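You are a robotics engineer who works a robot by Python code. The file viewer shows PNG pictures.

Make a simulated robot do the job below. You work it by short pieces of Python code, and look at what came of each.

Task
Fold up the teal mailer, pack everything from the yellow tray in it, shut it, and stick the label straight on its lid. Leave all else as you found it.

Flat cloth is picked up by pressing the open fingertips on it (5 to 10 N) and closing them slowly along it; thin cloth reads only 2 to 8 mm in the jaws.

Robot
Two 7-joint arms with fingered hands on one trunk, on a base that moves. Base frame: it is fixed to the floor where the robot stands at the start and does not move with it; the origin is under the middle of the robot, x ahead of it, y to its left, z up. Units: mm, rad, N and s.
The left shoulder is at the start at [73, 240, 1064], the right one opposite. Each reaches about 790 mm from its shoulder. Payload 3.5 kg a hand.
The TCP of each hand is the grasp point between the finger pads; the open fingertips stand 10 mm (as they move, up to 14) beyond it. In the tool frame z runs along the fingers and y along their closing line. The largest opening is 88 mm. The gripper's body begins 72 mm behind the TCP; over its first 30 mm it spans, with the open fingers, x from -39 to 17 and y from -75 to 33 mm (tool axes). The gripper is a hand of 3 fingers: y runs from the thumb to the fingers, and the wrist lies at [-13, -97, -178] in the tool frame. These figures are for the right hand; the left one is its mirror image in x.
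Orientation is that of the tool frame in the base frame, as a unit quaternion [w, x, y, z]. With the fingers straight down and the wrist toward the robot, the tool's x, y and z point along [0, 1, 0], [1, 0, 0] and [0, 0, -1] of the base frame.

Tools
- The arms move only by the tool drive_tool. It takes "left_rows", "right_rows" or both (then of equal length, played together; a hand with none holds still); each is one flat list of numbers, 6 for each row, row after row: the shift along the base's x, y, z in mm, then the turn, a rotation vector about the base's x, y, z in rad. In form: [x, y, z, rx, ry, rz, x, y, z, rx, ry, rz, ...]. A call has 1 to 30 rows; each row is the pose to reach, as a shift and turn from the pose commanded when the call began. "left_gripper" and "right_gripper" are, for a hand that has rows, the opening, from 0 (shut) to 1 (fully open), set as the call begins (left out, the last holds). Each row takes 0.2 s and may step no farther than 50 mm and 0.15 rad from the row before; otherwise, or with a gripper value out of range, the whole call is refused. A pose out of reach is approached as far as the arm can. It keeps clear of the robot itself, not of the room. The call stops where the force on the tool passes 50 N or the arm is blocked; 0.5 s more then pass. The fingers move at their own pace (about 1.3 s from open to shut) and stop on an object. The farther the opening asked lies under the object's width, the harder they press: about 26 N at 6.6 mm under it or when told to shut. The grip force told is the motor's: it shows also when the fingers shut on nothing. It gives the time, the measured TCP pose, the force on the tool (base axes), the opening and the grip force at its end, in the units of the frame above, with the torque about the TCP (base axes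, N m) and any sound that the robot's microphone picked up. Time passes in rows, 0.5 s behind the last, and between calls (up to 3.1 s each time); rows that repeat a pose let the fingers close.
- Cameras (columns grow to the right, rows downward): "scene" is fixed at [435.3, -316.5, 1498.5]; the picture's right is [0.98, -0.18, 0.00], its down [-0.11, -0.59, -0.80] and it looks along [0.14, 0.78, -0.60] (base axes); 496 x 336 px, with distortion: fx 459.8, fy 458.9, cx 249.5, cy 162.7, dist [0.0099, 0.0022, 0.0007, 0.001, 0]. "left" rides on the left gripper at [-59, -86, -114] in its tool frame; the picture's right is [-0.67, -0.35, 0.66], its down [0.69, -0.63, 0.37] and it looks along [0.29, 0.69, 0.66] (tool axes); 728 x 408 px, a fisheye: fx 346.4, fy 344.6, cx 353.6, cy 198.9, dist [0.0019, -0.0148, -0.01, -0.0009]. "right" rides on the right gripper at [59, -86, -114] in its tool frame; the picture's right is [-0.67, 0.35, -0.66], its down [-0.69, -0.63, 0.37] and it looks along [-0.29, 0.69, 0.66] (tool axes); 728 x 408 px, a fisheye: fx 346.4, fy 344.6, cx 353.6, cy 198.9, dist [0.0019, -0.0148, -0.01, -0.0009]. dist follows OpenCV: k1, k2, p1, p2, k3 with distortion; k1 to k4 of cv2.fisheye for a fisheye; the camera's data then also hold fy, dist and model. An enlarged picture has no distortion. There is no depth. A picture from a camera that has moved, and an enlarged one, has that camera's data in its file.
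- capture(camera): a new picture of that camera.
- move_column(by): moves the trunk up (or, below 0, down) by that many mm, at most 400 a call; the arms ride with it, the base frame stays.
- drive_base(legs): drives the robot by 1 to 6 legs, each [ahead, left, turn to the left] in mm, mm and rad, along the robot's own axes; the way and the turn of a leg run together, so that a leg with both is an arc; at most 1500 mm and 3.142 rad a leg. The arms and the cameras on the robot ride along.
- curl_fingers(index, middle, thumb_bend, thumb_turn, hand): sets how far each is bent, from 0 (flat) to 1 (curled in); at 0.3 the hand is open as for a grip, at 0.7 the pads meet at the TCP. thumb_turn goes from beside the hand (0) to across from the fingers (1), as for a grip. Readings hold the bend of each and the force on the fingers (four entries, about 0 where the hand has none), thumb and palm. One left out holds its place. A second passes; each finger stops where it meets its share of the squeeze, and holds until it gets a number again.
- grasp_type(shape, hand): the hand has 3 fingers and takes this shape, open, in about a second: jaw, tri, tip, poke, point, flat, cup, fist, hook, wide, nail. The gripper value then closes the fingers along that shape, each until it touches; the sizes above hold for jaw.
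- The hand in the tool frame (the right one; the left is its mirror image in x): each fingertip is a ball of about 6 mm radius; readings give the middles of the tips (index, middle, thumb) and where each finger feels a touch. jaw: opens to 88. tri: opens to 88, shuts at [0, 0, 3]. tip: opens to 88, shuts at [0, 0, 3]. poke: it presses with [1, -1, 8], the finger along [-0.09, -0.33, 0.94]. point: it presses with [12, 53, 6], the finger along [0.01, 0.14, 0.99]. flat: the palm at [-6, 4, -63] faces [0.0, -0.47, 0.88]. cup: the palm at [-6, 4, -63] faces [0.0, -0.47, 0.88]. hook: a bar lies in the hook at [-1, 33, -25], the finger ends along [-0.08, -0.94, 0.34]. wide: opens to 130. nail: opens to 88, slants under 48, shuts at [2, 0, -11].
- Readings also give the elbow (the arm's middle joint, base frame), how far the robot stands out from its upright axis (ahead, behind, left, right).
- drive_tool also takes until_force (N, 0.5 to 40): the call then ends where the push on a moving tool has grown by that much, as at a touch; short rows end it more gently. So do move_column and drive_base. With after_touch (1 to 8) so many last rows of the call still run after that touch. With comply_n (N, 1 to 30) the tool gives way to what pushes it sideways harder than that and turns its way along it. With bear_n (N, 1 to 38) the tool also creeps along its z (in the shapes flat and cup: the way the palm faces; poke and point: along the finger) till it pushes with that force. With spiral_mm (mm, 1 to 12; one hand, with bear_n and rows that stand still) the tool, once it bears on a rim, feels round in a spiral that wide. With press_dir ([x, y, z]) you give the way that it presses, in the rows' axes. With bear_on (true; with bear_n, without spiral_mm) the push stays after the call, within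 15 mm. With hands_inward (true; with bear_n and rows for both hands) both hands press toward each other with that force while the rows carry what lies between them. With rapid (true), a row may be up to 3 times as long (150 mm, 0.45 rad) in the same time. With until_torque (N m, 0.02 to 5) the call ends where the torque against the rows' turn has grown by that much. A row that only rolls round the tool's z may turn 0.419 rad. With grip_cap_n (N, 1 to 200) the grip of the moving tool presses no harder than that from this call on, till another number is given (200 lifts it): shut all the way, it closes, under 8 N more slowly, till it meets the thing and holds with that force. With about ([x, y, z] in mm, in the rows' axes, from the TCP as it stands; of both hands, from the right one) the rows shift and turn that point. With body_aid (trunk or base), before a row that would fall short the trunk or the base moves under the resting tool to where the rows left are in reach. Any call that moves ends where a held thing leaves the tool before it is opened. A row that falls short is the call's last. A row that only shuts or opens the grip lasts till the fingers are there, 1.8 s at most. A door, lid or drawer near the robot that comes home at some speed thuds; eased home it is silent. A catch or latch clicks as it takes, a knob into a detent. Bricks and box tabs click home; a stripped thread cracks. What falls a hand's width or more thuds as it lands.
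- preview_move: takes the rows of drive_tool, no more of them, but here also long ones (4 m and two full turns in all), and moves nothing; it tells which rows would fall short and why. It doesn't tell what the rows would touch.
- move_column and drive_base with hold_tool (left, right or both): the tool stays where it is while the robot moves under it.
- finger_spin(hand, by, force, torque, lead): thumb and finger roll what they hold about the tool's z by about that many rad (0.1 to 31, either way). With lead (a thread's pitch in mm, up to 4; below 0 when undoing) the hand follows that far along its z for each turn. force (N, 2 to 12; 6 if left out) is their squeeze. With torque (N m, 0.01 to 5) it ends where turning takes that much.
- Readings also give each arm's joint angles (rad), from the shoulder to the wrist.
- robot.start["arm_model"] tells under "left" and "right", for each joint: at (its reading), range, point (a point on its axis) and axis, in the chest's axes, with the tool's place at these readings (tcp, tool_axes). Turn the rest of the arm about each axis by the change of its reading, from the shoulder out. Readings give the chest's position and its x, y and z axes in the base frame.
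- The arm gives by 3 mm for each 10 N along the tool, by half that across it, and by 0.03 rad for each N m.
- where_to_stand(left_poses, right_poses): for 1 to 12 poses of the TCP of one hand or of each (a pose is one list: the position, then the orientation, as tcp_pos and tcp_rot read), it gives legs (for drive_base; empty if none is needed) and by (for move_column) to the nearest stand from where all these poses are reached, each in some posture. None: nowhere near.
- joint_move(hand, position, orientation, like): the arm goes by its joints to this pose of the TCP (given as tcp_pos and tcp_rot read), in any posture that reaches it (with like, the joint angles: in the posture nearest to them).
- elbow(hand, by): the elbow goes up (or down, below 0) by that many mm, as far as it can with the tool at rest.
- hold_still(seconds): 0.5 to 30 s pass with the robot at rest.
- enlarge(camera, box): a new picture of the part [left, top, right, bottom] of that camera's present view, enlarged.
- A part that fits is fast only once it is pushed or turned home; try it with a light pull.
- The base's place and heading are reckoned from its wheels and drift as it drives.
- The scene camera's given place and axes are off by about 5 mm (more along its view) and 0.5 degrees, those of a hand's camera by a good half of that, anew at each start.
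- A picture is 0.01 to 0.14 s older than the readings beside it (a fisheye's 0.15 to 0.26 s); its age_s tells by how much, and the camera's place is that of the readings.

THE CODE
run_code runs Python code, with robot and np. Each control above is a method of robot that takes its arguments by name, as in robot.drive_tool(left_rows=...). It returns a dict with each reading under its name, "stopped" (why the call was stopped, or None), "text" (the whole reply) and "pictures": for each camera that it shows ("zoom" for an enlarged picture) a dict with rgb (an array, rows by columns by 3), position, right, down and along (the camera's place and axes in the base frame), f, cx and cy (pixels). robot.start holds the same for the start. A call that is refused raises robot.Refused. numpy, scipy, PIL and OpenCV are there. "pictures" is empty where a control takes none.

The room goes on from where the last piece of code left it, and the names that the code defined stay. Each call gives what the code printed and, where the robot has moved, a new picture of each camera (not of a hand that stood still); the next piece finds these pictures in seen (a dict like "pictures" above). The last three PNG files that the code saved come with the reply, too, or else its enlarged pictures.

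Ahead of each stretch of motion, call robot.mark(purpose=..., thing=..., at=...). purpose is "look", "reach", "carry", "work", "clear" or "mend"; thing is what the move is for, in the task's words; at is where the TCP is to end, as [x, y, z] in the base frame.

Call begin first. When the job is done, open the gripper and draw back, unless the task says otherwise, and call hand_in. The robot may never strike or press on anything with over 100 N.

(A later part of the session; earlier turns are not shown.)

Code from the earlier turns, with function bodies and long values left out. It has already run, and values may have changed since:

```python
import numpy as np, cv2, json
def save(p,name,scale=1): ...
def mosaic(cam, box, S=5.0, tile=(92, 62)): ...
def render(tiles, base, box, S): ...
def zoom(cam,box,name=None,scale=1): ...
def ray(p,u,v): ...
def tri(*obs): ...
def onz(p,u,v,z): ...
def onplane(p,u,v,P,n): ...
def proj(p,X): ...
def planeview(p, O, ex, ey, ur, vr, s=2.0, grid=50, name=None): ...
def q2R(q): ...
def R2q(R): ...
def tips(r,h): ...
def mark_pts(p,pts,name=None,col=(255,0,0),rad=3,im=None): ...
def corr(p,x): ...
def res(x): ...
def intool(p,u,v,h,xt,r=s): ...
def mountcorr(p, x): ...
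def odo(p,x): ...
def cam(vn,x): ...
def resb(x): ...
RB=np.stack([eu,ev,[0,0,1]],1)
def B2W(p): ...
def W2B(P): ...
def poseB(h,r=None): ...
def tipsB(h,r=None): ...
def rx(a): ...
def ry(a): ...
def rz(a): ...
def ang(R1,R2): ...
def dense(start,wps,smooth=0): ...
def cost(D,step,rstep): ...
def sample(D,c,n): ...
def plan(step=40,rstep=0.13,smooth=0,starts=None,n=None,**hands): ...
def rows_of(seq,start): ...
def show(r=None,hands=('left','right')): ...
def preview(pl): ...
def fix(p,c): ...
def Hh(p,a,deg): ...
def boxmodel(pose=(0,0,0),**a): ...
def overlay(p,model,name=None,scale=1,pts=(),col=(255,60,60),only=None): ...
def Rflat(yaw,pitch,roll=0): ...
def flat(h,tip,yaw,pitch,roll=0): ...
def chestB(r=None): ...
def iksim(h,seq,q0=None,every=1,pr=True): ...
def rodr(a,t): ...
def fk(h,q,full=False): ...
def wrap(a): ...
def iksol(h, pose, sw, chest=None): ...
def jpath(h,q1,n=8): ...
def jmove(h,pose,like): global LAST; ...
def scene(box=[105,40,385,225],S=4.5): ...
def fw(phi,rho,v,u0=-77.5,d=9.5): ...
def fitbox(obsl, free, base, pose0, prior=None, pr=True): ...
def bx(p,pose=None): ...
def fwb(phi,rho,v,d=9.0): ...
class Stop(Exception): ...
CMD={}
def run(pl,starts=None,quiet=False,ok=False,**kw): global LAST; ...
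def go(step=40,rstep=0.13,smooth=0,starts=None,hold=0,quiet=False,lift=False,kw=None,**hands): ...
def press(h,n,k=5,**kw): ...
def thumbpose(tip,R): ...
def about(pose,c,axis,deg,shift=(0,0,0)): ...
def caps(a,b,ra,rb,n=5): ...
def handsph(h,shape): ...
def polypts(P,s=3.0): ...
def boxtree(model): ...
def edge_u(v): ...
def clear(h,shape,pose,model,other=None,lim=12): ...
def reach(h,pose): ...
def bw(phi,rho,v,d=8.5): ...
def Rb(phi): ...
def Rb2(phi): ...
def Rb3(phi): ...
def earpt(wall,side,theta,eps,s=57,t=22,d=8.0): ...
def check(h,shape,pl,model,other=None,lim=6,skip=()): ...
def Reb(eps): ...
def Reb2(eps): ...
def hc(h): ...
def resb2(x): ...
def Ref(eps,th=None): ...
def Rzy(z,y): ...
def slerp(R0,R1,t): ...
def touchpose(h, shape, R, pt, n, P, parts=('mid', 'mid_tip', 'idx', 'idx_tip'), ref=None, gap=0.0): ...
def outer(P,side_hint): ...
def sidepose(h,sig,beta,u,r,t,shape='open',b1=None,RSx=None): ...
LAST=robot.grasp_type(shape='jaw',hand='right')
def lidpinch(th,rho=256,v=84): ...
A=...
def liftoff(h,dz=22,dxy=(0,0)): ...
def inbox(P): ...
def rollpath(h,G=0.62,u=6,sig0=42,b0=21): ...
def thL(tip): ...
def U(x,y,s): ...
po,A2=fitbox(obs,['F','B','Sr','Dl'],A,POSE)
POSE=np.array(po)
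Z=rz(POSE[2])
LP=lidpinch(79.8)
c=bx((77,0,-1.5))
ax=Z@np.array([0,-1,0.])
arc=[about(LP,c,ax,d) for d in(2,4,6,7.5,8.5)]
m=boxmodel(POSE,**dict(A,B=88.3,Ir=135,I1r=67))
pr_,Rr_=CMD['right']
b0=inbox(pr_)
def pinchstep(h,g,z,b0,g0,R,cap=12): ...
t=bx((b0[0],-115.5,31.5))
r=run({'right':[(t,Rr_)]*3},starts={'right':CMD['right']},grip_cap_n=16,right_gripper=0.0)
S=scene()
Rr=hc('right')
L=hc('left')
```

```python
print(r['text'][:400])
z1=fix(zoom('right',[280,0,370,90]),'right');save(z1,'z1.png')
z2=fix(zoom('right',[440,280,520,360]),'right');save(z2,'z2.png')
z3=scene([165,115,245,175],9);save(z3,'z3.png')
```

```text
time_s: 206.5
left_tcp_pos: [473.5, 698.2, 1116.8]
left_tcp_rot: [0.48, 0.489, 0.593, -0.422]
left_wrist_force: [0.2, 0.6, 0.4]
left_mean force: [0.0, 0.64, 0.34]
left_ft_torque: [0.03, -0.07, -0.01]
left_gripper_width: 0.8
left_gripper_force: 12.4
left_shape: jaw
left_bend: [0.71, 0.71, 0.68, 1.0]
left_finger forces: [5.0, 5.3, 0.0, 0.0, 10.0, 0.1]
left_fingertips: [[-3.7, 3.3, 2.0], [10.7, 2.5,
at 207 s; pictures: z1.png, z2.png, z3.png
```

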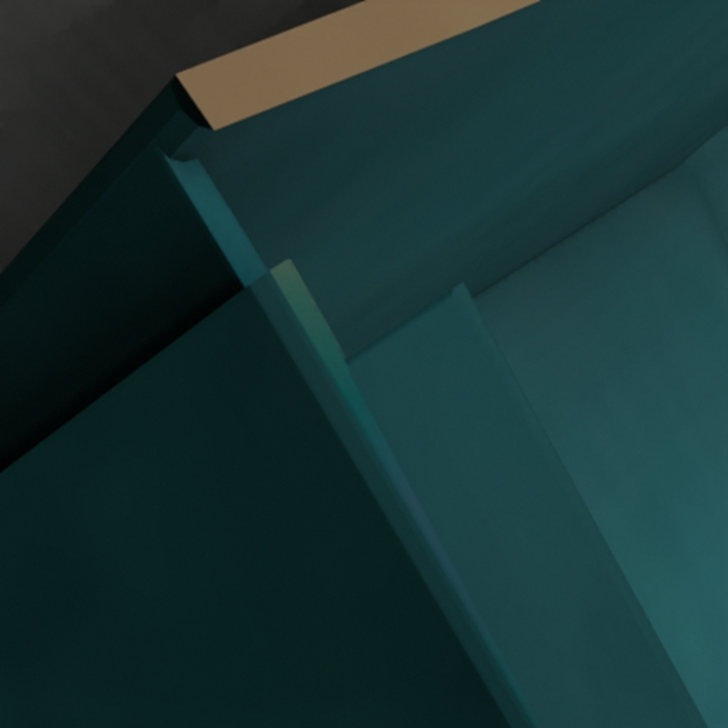

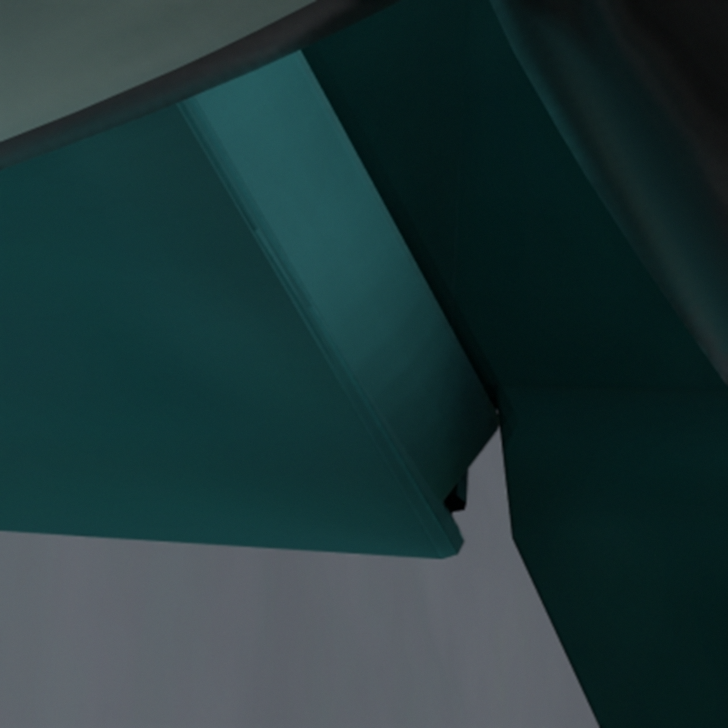

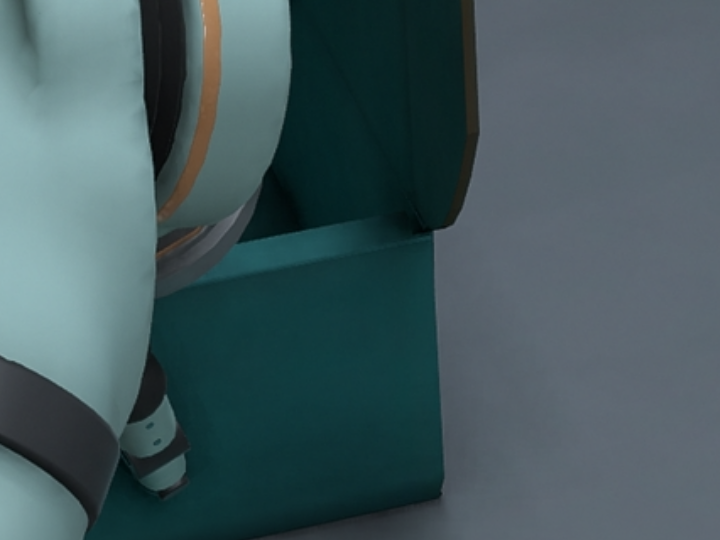

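```python
def sounds(r=None):
    r=r or LAST
    return [l for l in r['text'].split('\n') if any(k in l.lower() for k in('sound','click','heard','thud','microph'))]
p0,R0=CMD['right']
t=p0+np.array([0,0,-8.])
robot.mark(purpose='work',thing='right inner wall of the teal mailer',at=B2W(t).tolist())
r=go(step=2,hold=1,starts={'right':CMD['right']},kw=dict(until_force=24),right=[(t,R0)])
print(sounds())
z1=fix(zoom('right',[280,0,370,90]),'right');save(z1,'z1.png')
z3=scene([165,115,245,175],9);save(z3,'z3.png')
```

```text
t 207.9 stopped None []
right tcp [-133.1 -126.7   28.4] y [0.05 1.   0.  ] z [ 0.21 -0.01 -0.98] F [-0.5  0.9 15.3] w 11.6 ff [10.3, 4.9, 0.0, 0.0, 13.9, 0.1]
   tips [[-137.6, -118.6, 25.8], [-123.2, -119.3, 27.7], [-133.1, -134.9, 27.3]] q [0.576, 0.689, -0.363, 2.066, 1.696, -1.716, -0.173] elbow [-354. -405.   86.]
  >> ['left_touch: [[-4.2, -1.2, 2.0], [8.8, 0.1, 3.3], [0.1, -2.4, 2.1]]', 'right_touch: [[4.7, 5.4, 2.0], [-8.6, 4.1, 1.0], [-0.3, -5.7, 0.6]]', "right joints allow a turn about the tool's z of: [2.094, -4.014]"]
[]
at 208 s; pictures: scene, right, z1.png, z3.png
```

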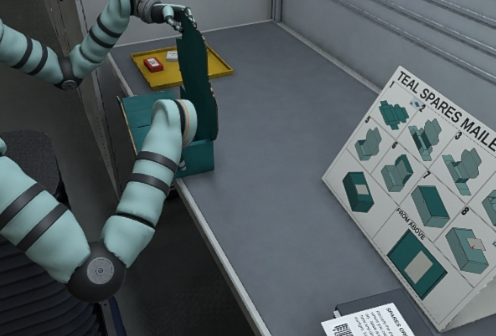

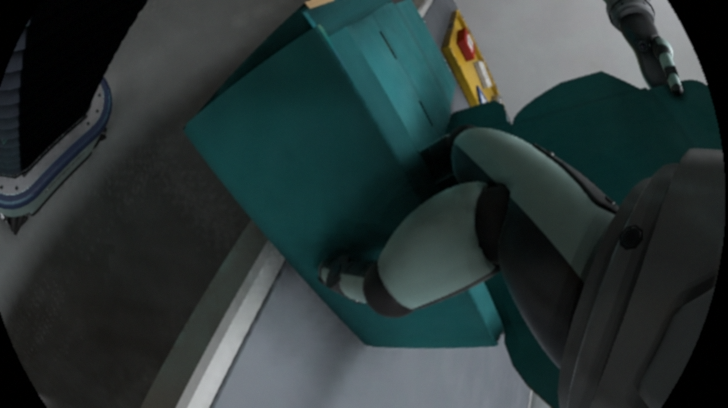

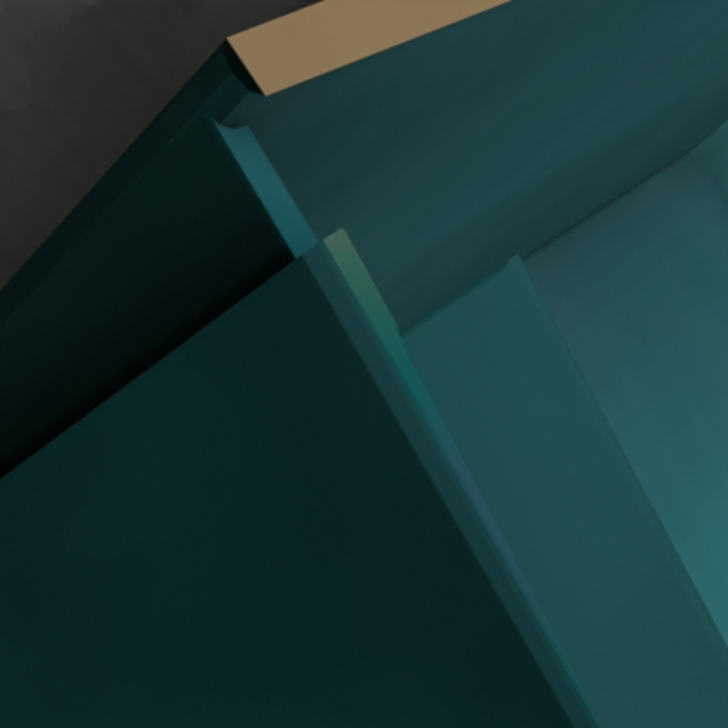

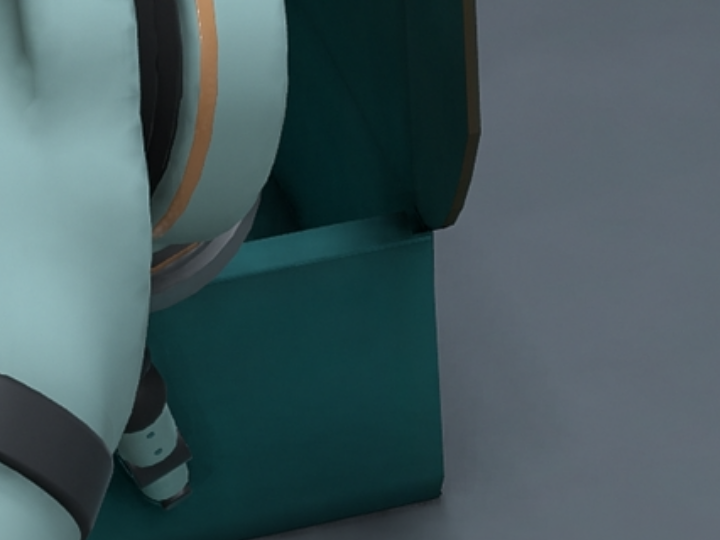

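```python
S=scene();Rr=hc('right');L=hc('left')
obs=[(S,'Sr',1,492,585),(S,'Sr',2,487,457),(S,'L',3,464,158),(S,'EFl',4,55,254),(S,'Il',3,81,261),(S,'Il',2,303,227),
     (Rr,'Sr',0,188,129),(z1,'Sr',3,325,240),(z1,'F',3,245,66)]
A.update(B=88.5,Ir=180,I1r=70,Sr=90)
po,A2=fitbox(obs,['F','B','Sr'],A,POSE)
m=boxmodel(po,**A2)
overlay(S,m,'s.png');overlay(Rr,m,'r.png',1.6)
```

```text
pose [-133.1   -9.9   -3.5] {'F': 83.2, 'B': 88.9, 'L': -0.1, 'EFr': 90.0, 'Dr': 3.3, 'Dl': -3.0, 'EBr': 90.0, 'EBl': -1.0, 'Sr': 88.9, 'Ir': 180.0, 'I1r': 70.0} res [-3. -1. -4.  0.  2. 12.  8.  0. -3.  4. -5.  2. -1. -5.  0.  1.  1. -1.]
at 208 s; pictures: s.png, r.png
```

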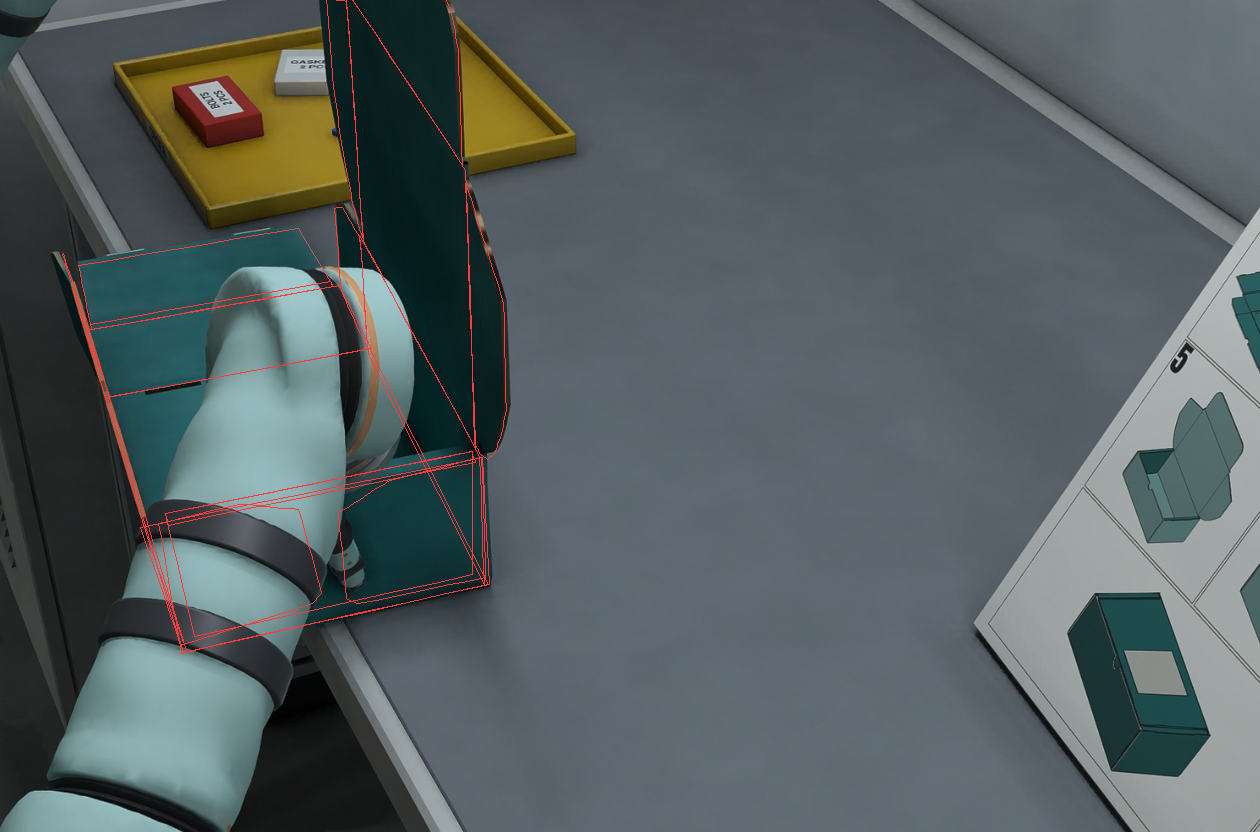

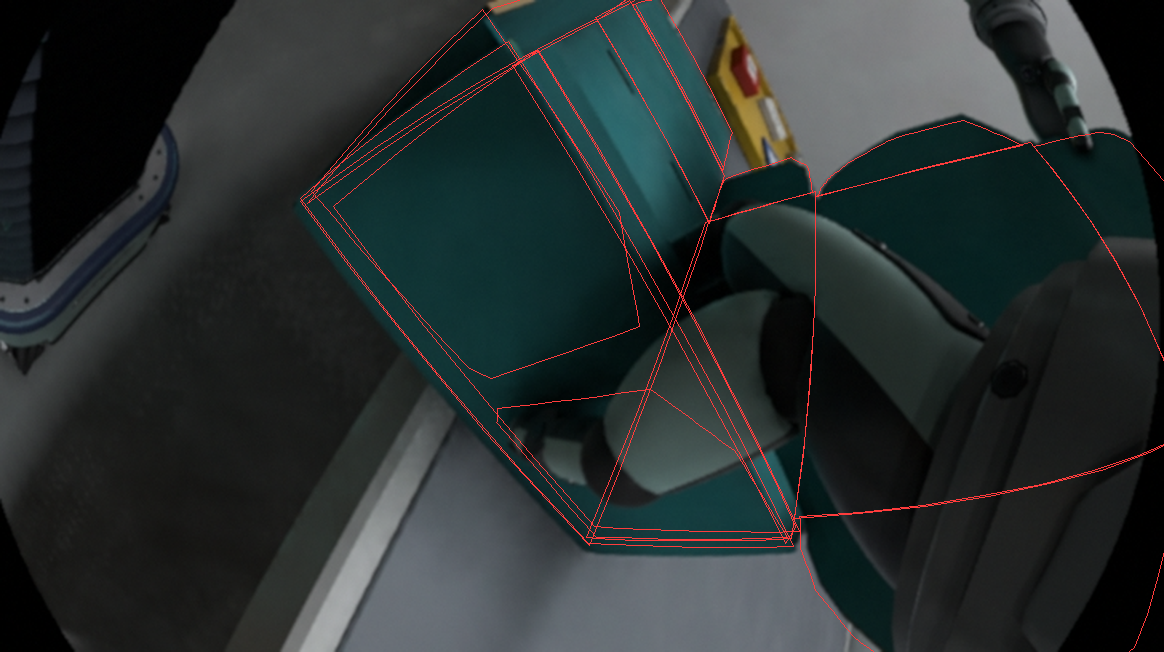

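```python
POSE=np.array(po);A.update(A2);Z=rz(POSE[2]);m=boxmodel(POSE,**A)
def RL(pu,pv,yaw=0):
    # left hand, thumb to the left; fingers lean forward by pu and to the right by pv (deg)
    return rz(POSE[2]+yaw)@Rzy((np.tan(np.radians(pu)),-np.tan(np.radians(pv)),-1),(0,-1,0))
G=0.62
HS=handsph('left',G);tipm=HS['mid_tip'][0][0];tipi=HS['idx_tip'][0][0];tipt=HS['th_tip'][0][0];print(tipm,tipi,tipt)
RP=RL(20,8)
def attip(P,R,t): return (np.asarray(P,float)-R@t,R)
preF=attip(bx((-100,-90,67)),RP,tipm);endF=attip(bx((-82.5,-90,67)),RP,tipm)
pl_,Rl_=poseB('left')
wl=[(pl_-Rl_[:,2]*50,Rl_),(bx((10,125,235)),slerp(Rl_,RP,0.35)),(bx((-85,40,150)),slerp(Rl_,RP,0.85)),(preF[0]+Z@np.array([-6,12,22.]),RP),preF]
pl=plan(step=35,smooth=15,left=wl)
check('left',G,pl['left']+[endF],m,(0.1,poseB('right')),lim=10)
preview(pl)
for p in(preF,endF):
    print(inbox(p[0]).round(1),'wrist B',(p[0]+p[1]@np.array([13,-97,-178.])).round(0),'cam',(p[0]+p[1]@np.array([-59,-86,-114.])).round(0))
```

```text
[ 9.   33.28  3.  ] [-5.   32.66  2.38] [ -0.   -33.66   1.76]
left 3 387 ['idx_tip-T 8']
left 19 304 ['mid_tip-F 10']
left 20 318 ['mid_tip-F -6', 'mid-F -6', 'idx_tip-F 7', 'idx-F 8', 'th_tip-F -1', 'th-F 0']
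20 rows: every row is in reach
left fingertips at the last pose, as now bent (base frame): [[307.0, 522.0, 921.0], [321.0, 524.0, 926.0], [311.0, 533.0, 922.0]]
[-108.   -56.6   62.6] wrist B [-281.   62.  221.] cam [-328.   46.  138.]
[-90.5 -56.6  62.6] wrist B [-263.   61.  221.] cam [-311.   44.  138.]
at 208 s; pictures: scene
```

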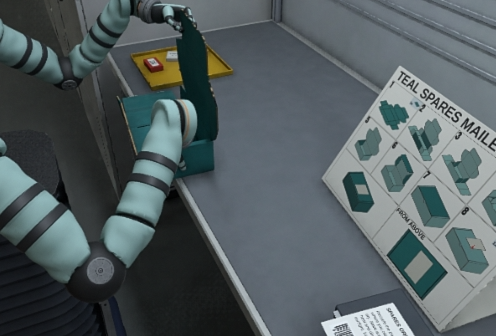

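```python
RP=RL(16,8)
preF=attip(bx((-100,-90,68)),RP,tipm);endF=attip(bx((-81.5,-90,68)),RP,tipm)
wl=[(pl_-Rl_[:,2]*56,Rl_),(bx((10,132,235)),slerp(Rl_,RP,0.35)),(bx((-85,40,150)),slerp(Rl_,RP,0.85)),(preF[0]+Z@np.array([-4,12,22.]),RP),preF]
pl=plan(step=35,smooth=15,left=wl)
check('left',G,pl['left'],m,(0.1,poseB('right')),lim=8)
pl['left']=[(pl_,Rl_)]+pl['left']
robot.mark(purpose='reach',thing='front wall of the teal mailer',at=B2W(preF[0]).tolist())
r=run(pl,left_gripper=G,ok=True)
show(hands=['right'])
L=hc('left');S=scene();overlay(L,m,'l.png',1.6);overlay(S,m,'s.png')
```

```text
t 214.7 stopped None []
left tcp [-242.5  -60.2   64. ] y [-0.1  -0.99  0.13] z [ 0.27 -0.15 -0.95] F [-0.5  0.7 -0.1] w 52.6 ff [0.1, 0.0, 0.0, 0.1, 0.0, 0.0]
   tips [[-250.9, -93.2, 63.3], [-236.7, -93.7, 68.1], [-238.8, -26.9, 57.4]] q [0.644, 0.216, -0.693, 2.262, 1.342, -1.869, 0.187] elbow [-338.  267.   38.]
  >> ['right_touch: [[6.1, 4.4, 1.3], [-9.4, 4.3, 0.7], [1.0, -4.4, 1.9]]', "left joints allow a turn about the tool's z of: [4.538, -1.047]"]
t 214.7 stopped None []
right tcp [-133.1 -126.3   25.8] y [0.05 1.   0.  ] z [ 0.21 -0.01 -0.98] F [ 1.9  2.6 11.9] w 10.1 ff [10.1, 5.7, 0.0, 0.0, 12.2, 0.0]
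   tips [[-138.8, -118.8, 22.4], [-123.3, -118.4, 26.7], [-133.2, -135.6, 23.2]] q [0.574, 0.686, -0.365, 2.063, 1.693, -1.716, -0.176] elbow [-355. -402.   86.]
  >> ['right_touch: [[6.1, 4.4, 1.3], [-9.4, 4.3, 0.7], [1.0, -4.4, 1.9]]', "left joints allow a turn about the tool's z of: [4.538, -1.047]"]
at 215 s; pictures: scene, left, l.png, s.png
```

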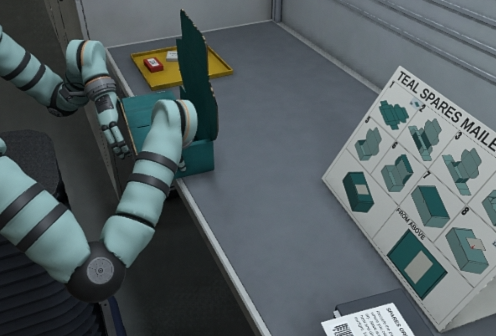

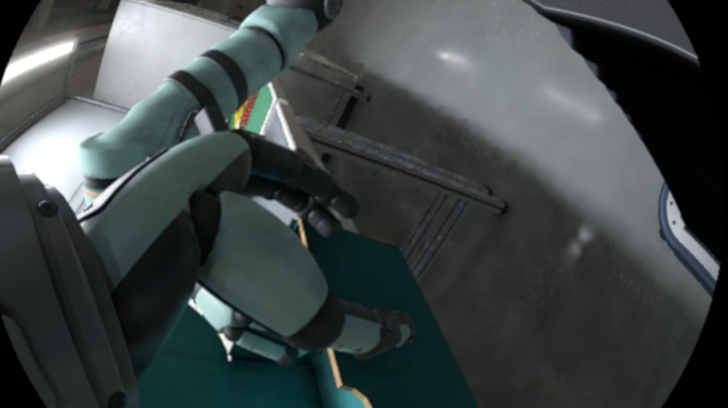

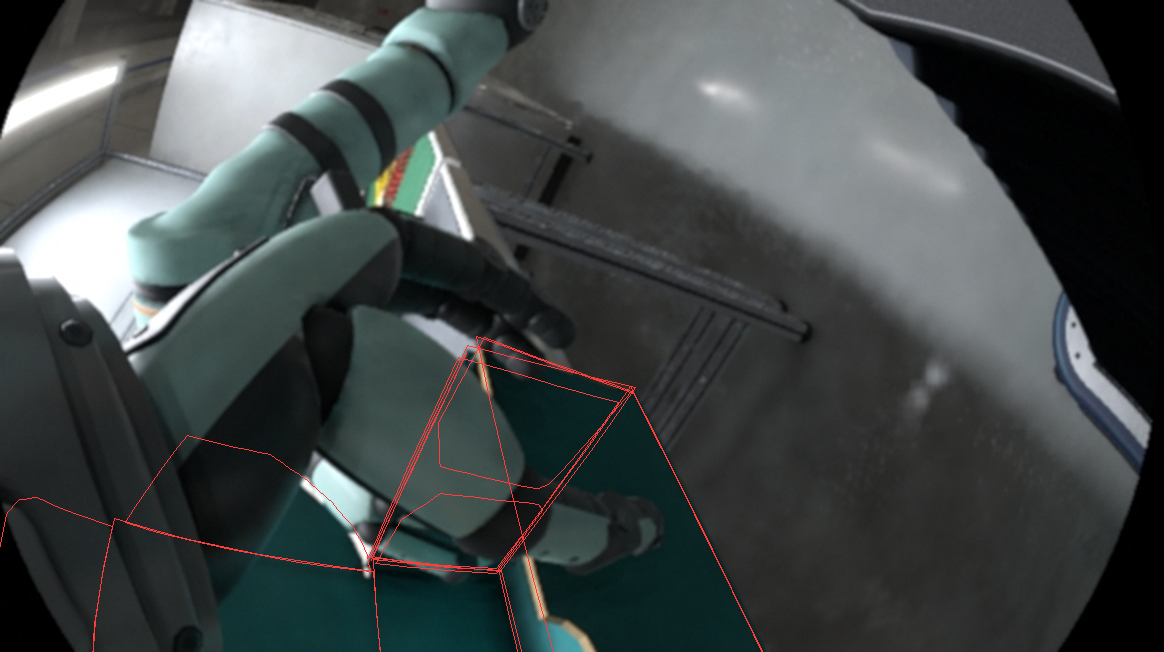

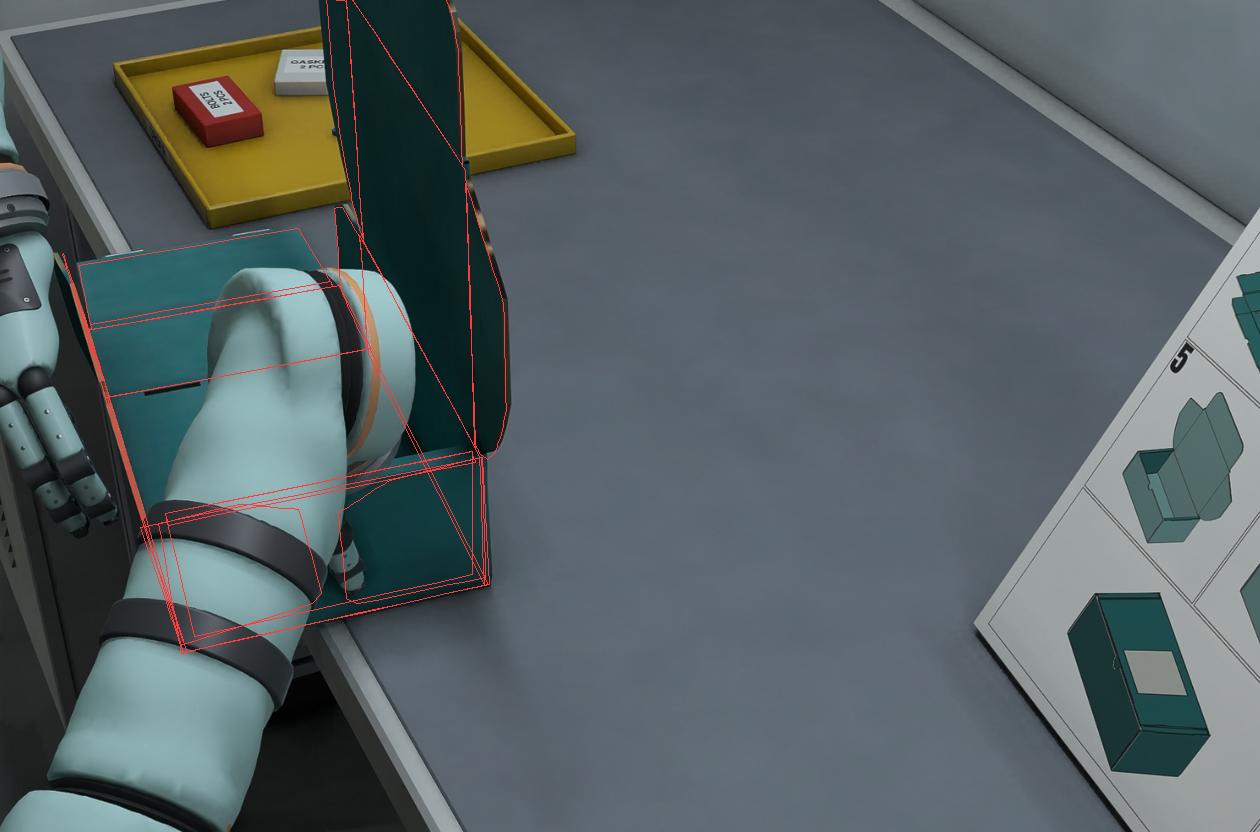

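```python
endF=attip(bx((-80,-90,68)),RP,tipm)
robot.mark(purpose='work',thing='front wall of the teal mailer',at=B2W(endF[0]).tolist())
r=go(step=4,kw=dict(until_force=11),left=[endF]);print(sounds(),inbox(tipsB('left')).round(1))
show(hands=['right'])
z1=fix(zoom('right',[280,0,370,90]),'right');save(z1,'z1.png')
S=scene();overlay(S,boxmodel(POSE,**dict(A,F=90)),'s.png')
```

```text
t 216.3 stopped None []
left tcp [-227.5  -62.3   64. ] y [-0.1  -0.99  0.13] z [ 0.26 -0.16 -0.95] F [-9.9  2.4 -1.4] w 52.6 ff [0.1, 9.9, 0.1, 0.1, 0.0, 0.1]
   tips [[-236.0, -95.2, 63.5], [-223.2, -94.5, 67.8], [-223.7, -29.0, 57.3]] q [0.668, 0.218, -0.665, 2.204, 1.365, -1.838, 0.14] elbow [-334.  266.   43.]
  >> ['left_touch: [-, [11.0, 32.0, 8.2], -]', 'right_touch: [[6.4, 3.4, 2.1], [-9.1, 2.4, 1.5], [0.3, -5.8, 1.9]]', "left joints allow a turn about the tool's z of: [4.538, -1.047]"]
[] [[-97.6 -91.3  63.5]
 [-84.9 -89.9  67.8]
 [-89.3 -24.5  57.3]]
t 216.3 stopped None []
right tcp [-131.8 -127.    25.9] y [ 0.05  1.   -0.  ] z [ 0.22 -0.01 -0.98] F [ 5.9  0.4 12.2] w 9.8 ff [9.3, 4.3, 0.1, 0.0, 13.0, 0.0]
   tips [[-137.5, -119.5, 22.5], [-122.3, -121.4, 26.6], [-132.0, -135.7, 24.0]] q [0.576, 0.686, -0.363, 2.056, 1.691, -1.716, -0.18] elbow [-355. -402.   86.]
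  >> ['left_touch: [-, [11.0, 32.0, 8.2], -]', 'right_touch: [[6.4, 3.4, 2.1], [-9.1, 2.4, 1.5], [0.3, -5.8, 1.9]]', "left joints allow a turn about the tool's z of: [4.538, -1.047]"]
at 216 s; pictures: scene, left, z1.png, s.png
```

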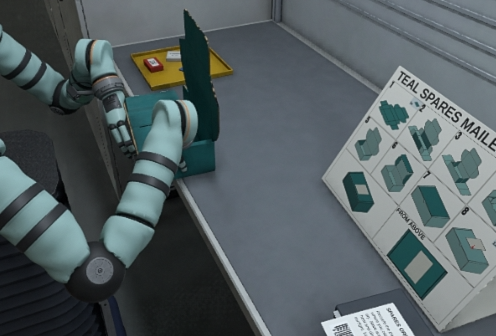

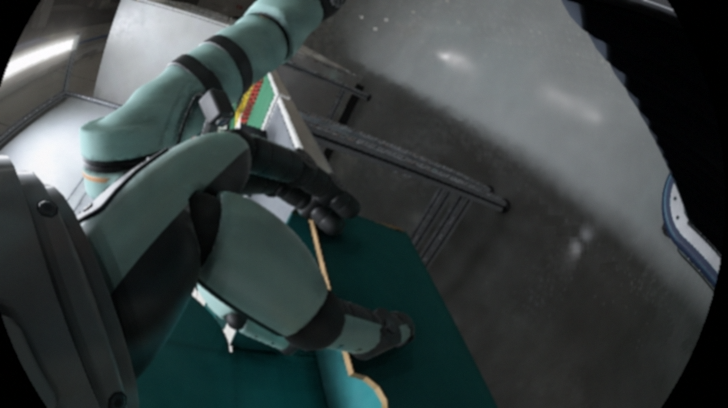

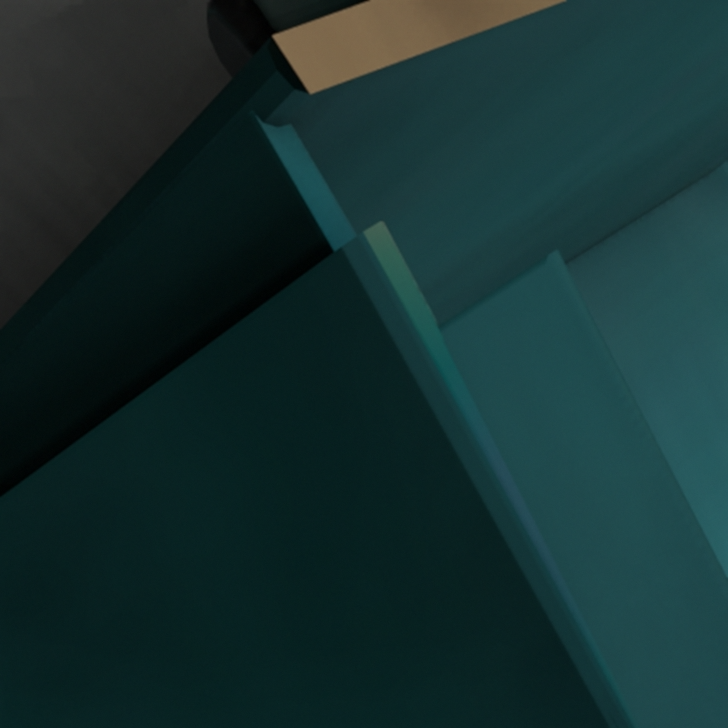

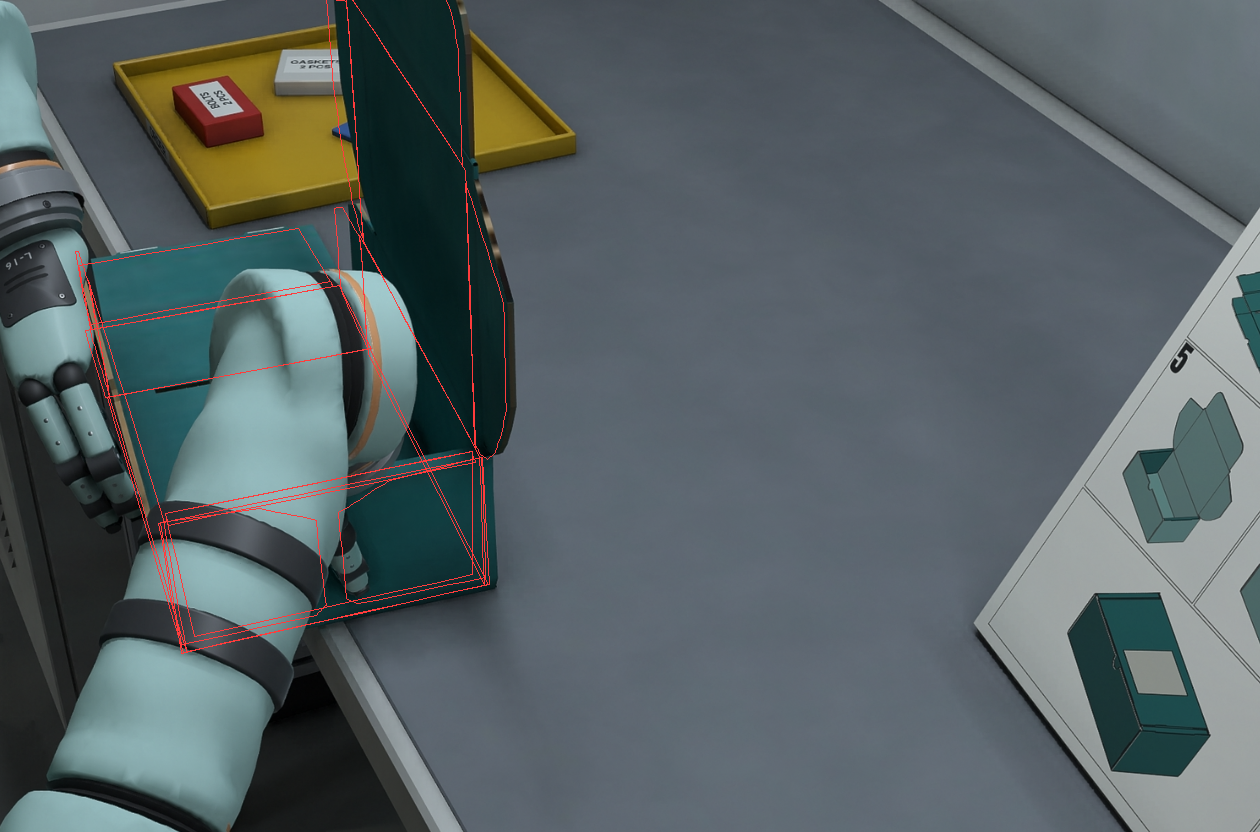

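```python
pL,RLc=CMD['left']
rowsL=[(pL,RLc)]*2+[(pL+Z@np.array([d,0,0.]),RLc) for d in(1,2,3,4,4)]
r=run({'left':rowsL,'right':[CMD['right']]*len(rowsL)},starts={'left':CMD['left'],'right':CMD['right']},grip_cap_n=8,right_gripper=0.0)
print(sounds(),inbox(tipsB('left')).round(1))
z1=fix(zoom('right',[280,0,370,90]),'right');save(z1,'z1.png')
S=scene();overlay(S,boxmodel(POSE,**dict(A,F=90)),'s.png')
```

```text
t 218.1 stopped None []
left tcp [-221.5  -62.5   65.9] y [-0.1  -0.99  0.13] z [ 0.26 -0.16 -0.95] F [-6.2  2.7 -0.3] w 52.8 ff [0.1, 5.7, 0.1, 0.0, 0.0, 0.0]
   tips [[-229.9, -95.5, 65.5], [-215.7, -95.8, 69.6], [-217.7, -29.2, 59.1]] q [0.675, 0.218, -0.658, 2.192, 1.365, -1.833, 0.131] elbow [-331.  265.   45.]
right tcp [-130.5 -128.1   23. ] y [ 0.05  1.   -0.  ] z [ 0.21 -0.02 -0.98] F [ 4.  -2.7  2.6] w 8.7 ff [2.8, 2.0, 0.0, 0.0, 6.7, 0.0]
   tips [[-133.1, -120.5, 19.6], [-120.5, -122.0, 23.7], [-131.6, -139.5, 20.8]] q [0.569, 0.684, -0.365, 2.056, 1.686, -1.714, -0.187] elbow [-353. -400.   86.]
  >> ['left_touch: [-, [12.8, 33.0, 7.6], -]', 'right_touch: [[3.8, 3.0, 1.5], [-8.6, 1.2, 1.1], [0.2, -7.2, 1.6]]', "left joints allow a turn about the tool's z of: [4.538, -1.047]", "right joints allow a turn about the tool's z of: [1.745, -2.967]"]
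[] [[-91.5 -91.3  65.5]
 [-77.3 -90.7  69.6]
 [-83.4 -24.4  59.1]]
at 218 s; pictures: scene, right, left, z1.png, s.png
```

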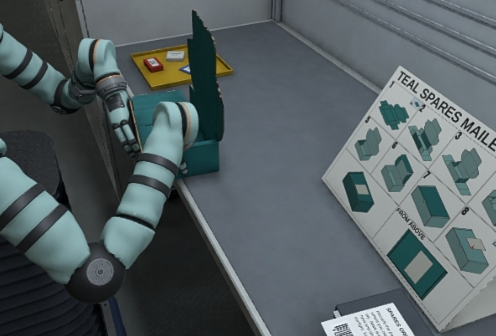

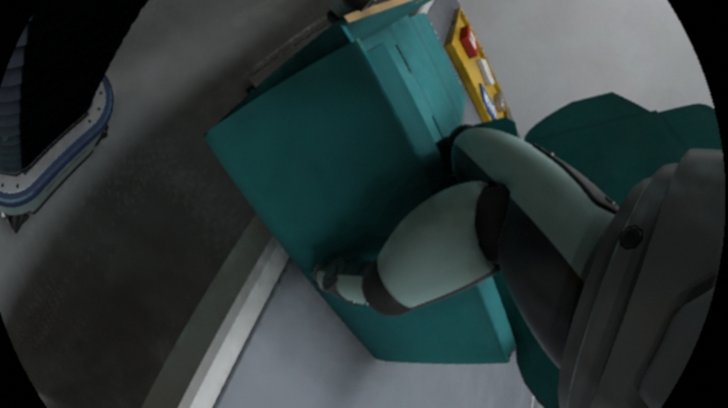

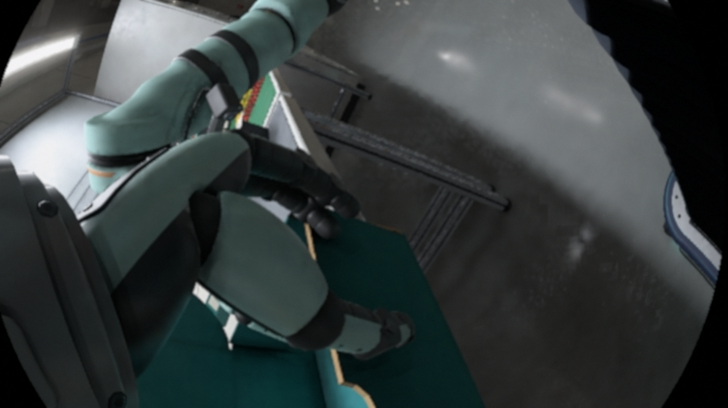

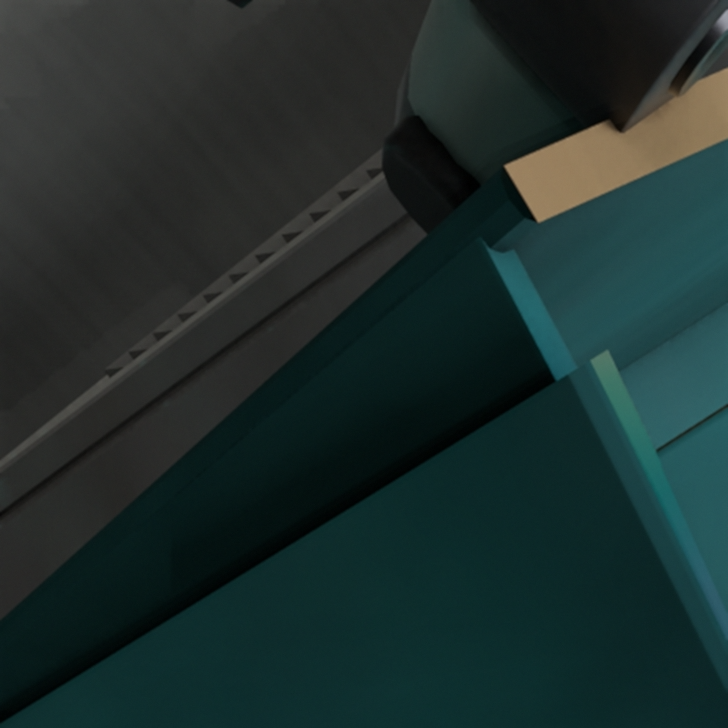

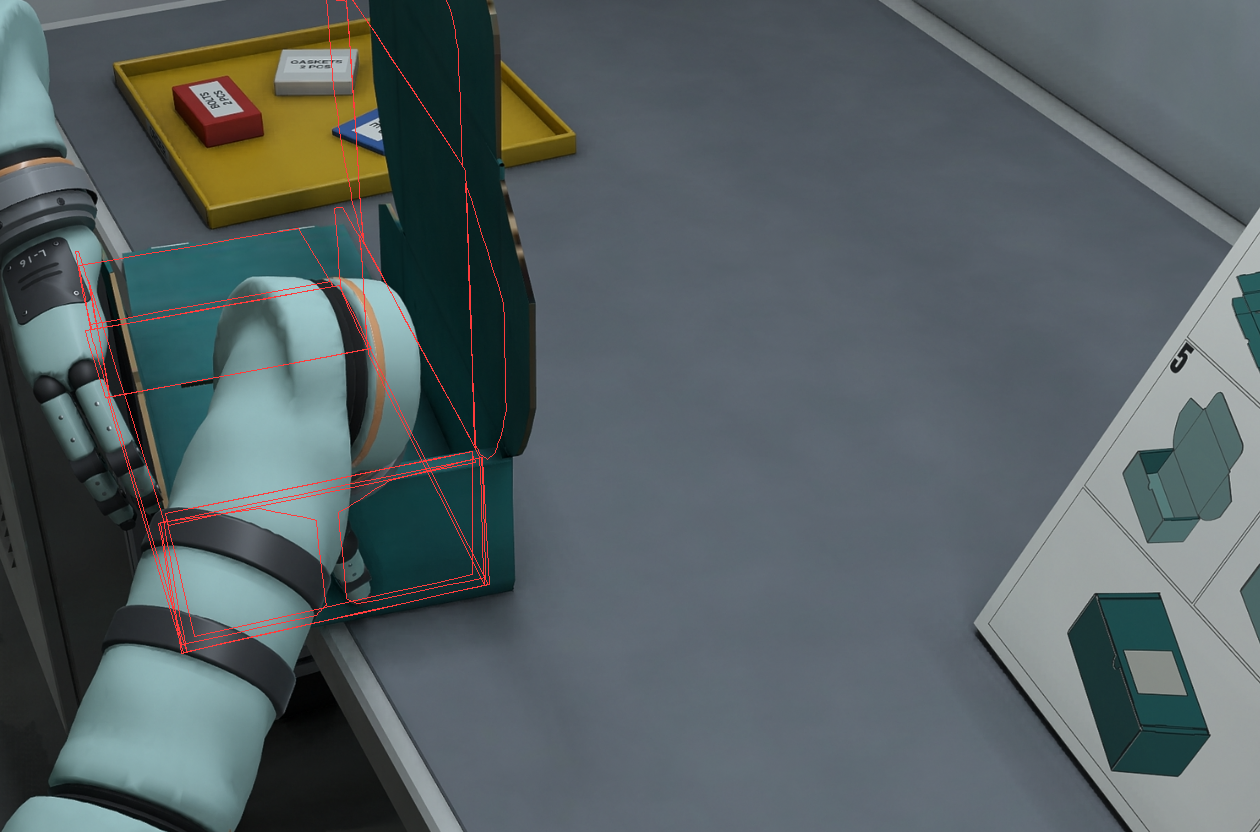

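```python
p0,R0=CMD['right']
t=p0+np.array([0,0,-11.])
robot.mark(purpose='work',thing='right inner wall of the teal mailer',at=B2W(t).tolist())
r=go(step=2,hold=1,starts={'right':CMD['right']},kw=dict(until_force=22),right=[(t,R0)])
print(sounds());show(hands=['left'])
z1=fix(zoom('right',[310,0,410,100]),'right');save(z1,'z1.png')
S=scene();save(S,'s.png')
```

```text
t 219.7 stopped None []
right tcp [-133.1 -127.9   14.6] y [ 0.05  1.   -0.  ] z [ 0.21 -0.02 -0.98] F [ 1.2 -2.1  8.4] w 7.8 ff [3.3, 2.2, 0.0, 0.0, 6.9, 2.1]
   tips [[-135.7, -120.3, 11.2], [-124.2, -122.3, 15.7], [-134.2, -139.4, 11.1]] q [0.546, 0.66, -0.358, 2.046, 1.665, -1.719, -0.208] elbow [-362. -396.   78.]
  >> ['left_touch: [-, [13.7, 33.5, 7.7], -]', 'right_touch: [[3.9, 2.7, 2.1], [-8.2, 2.8, 1.5], [0.8, -7.4, 3.1]]', "right joints allow a turn about the tool's z of: [1.571, -2.967]"]
[]
t 219.7 stopped None []
left tcp [-221.3  -62.3   64.4] y [-0.1  -0.99  0.13] z [ 0.26 -0.15 -0.95] F [-3.7  1.5 -1.5] w 53.4 ff [0.1, 3.8, 0.0, 0.1, 0.0, 0.1]
   tips [[-229.6, -95.3, 63.9], [-214.2, -97.1, 68.7], [-217.7, -28.9, 57.7]] q [0.677, 0.218, -0.658, 2.187, 1.363, -1.833, 0.131] elbow [-331.  266.   43.]
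  >> ['left_touch: [-, [13.7, 33.5, 7.7], -]', 'right_touch: [[3.9, 2.7, 2.1], [-8.2, 2.8, 1.5], [0.8, -7.4, 3.1]]', "right joints allow a turn about the tool's z of: [1.571, -2.967]"]
at 220 s; pictures: scene, right, z1.png, s.png
```

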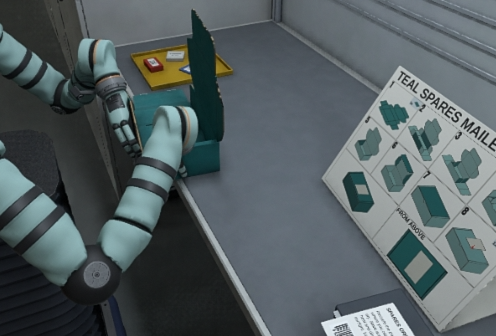

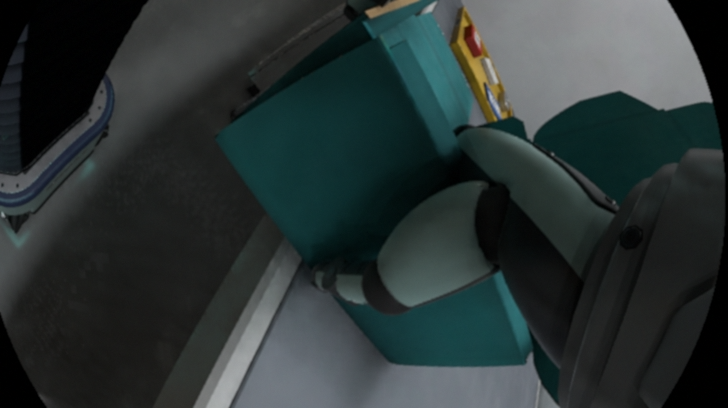

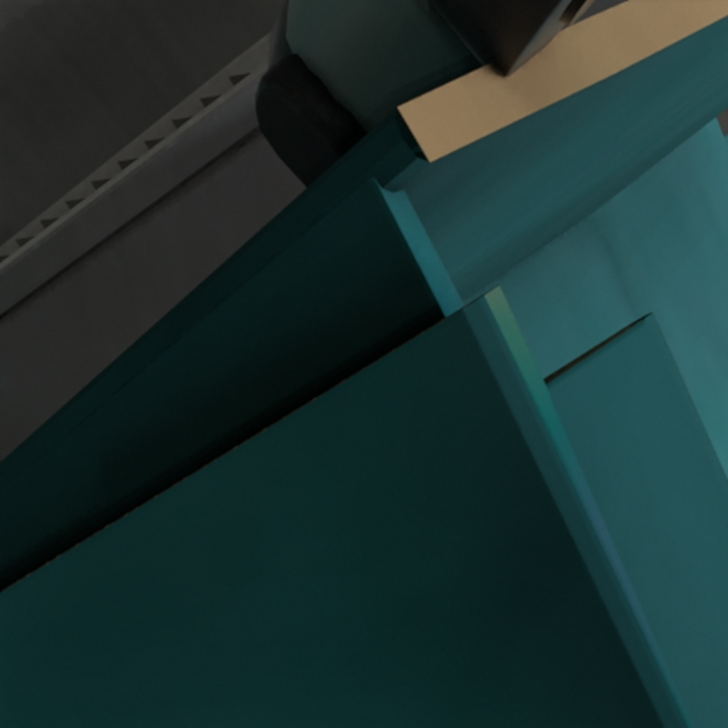

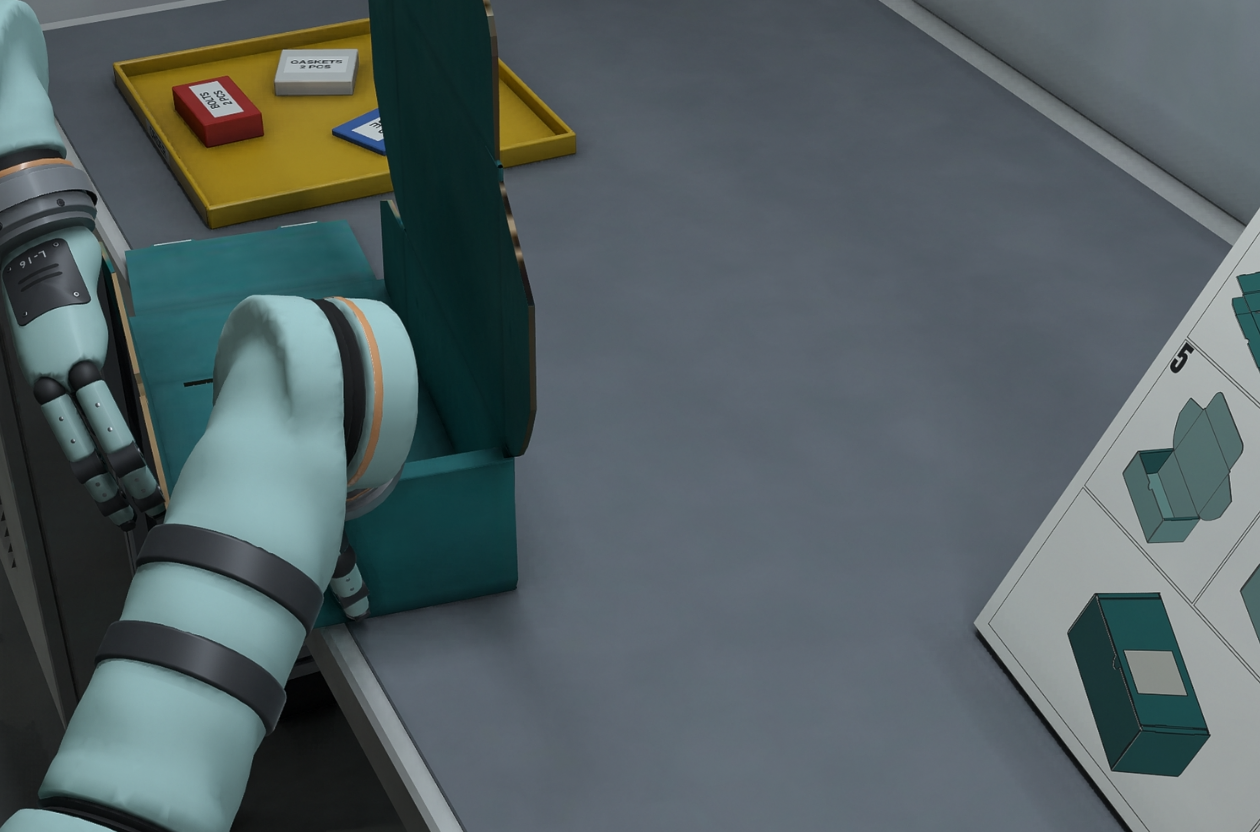

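```python
p0,R0=CMD['right']
t=p0+np.array([0,0,-8.])
r=go(step=2,hold=2,starts={'right':CMD['right']},kw=dict(until_force=24),right=[(t,R0)])
print(sounds());show(hands=['left'])
z1=fix(zoom('right',[310,0,410,100]),'right');save(z1,'z1.png')
S=scene();save(S,'s.png')
```

```text
t 221.2 stopped None [('left_mean force', [-1.35, -0.54, -0.23]), ('right_mean force', [2.18, 0.36, 20.34])]
right tcp [-132.7 -127.    12. ] y [ 0.06  1.   -0.01] z [ 0.2  -0.02 -0.98] F [ 1.4 -0.5 21.9] w 7.7 ff [6.4, 0.6, 0.0, 0.0, 8.1, 12.3]
   tips [[-135.7, -122.0, 9.2], [-122.7, -120.9, 12.3], [-132.4, -138.8, 10.4]] q [0.546, 0.658, -0.367, 2.039, 1.66, -1.716, -0.208] elbow [-361. -395.   78.]
  >> ['left_mean force: [-1.35, -0.54, -0.23]', 'left_touch: [-, [14.8, 34.7, 3.8], -]', 'right_mean force: [2.18, 0.36, 20.34]', 'right_touch: [[6.2, 4.6, 4.6], [-9.5, 0.9, 1.8], [0.0, -7.0, 1.8]]', "right joints allow a turn about the tool's z of: [1.571, -2.967]"]
[]
t 221.2 stopped None [('left_mean force', [-1.35, -0.54, -0.23]), ('right_mean force', [2.18, 0.36, 20.34])]
left tcp [-219.9  -62.5   64.4] y [-0.09 -0.99  0.13] z [ 0.26 -0.15 -0.95] F [-0.1 -0.5  0. ] w 53.3 ff [0.0, 0.8, 0.0, 0.0, 0.1, 0.0]
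   tips [[-228.1, -95.5, 63.9], [-212.7, -97.3, 68.7], [-216.5, -29.1, 57.7]] q [0.675, 0.216, -0.658, 2.185, 1.36, -1.831, 0.129] elbow [-328.  265.   44.]
  >> ['left_mean force: [-1.35, -0.54, -0.23]', 'left_touch: [-, [14.8, 34.7, 3.8], -]', 'right_mean force: [2.18, 0.36, 20.34]', 'right_touch: [[6.2, 4.6, 4.6], [-9.5, 0.9, 1.8], [0.0, -7.0, 1.8]]', "right joints allow a turn about the tool's z of: [1.571, -2.967]"]
at 221 s; pictures: scene, right, z1.png, s.png
```

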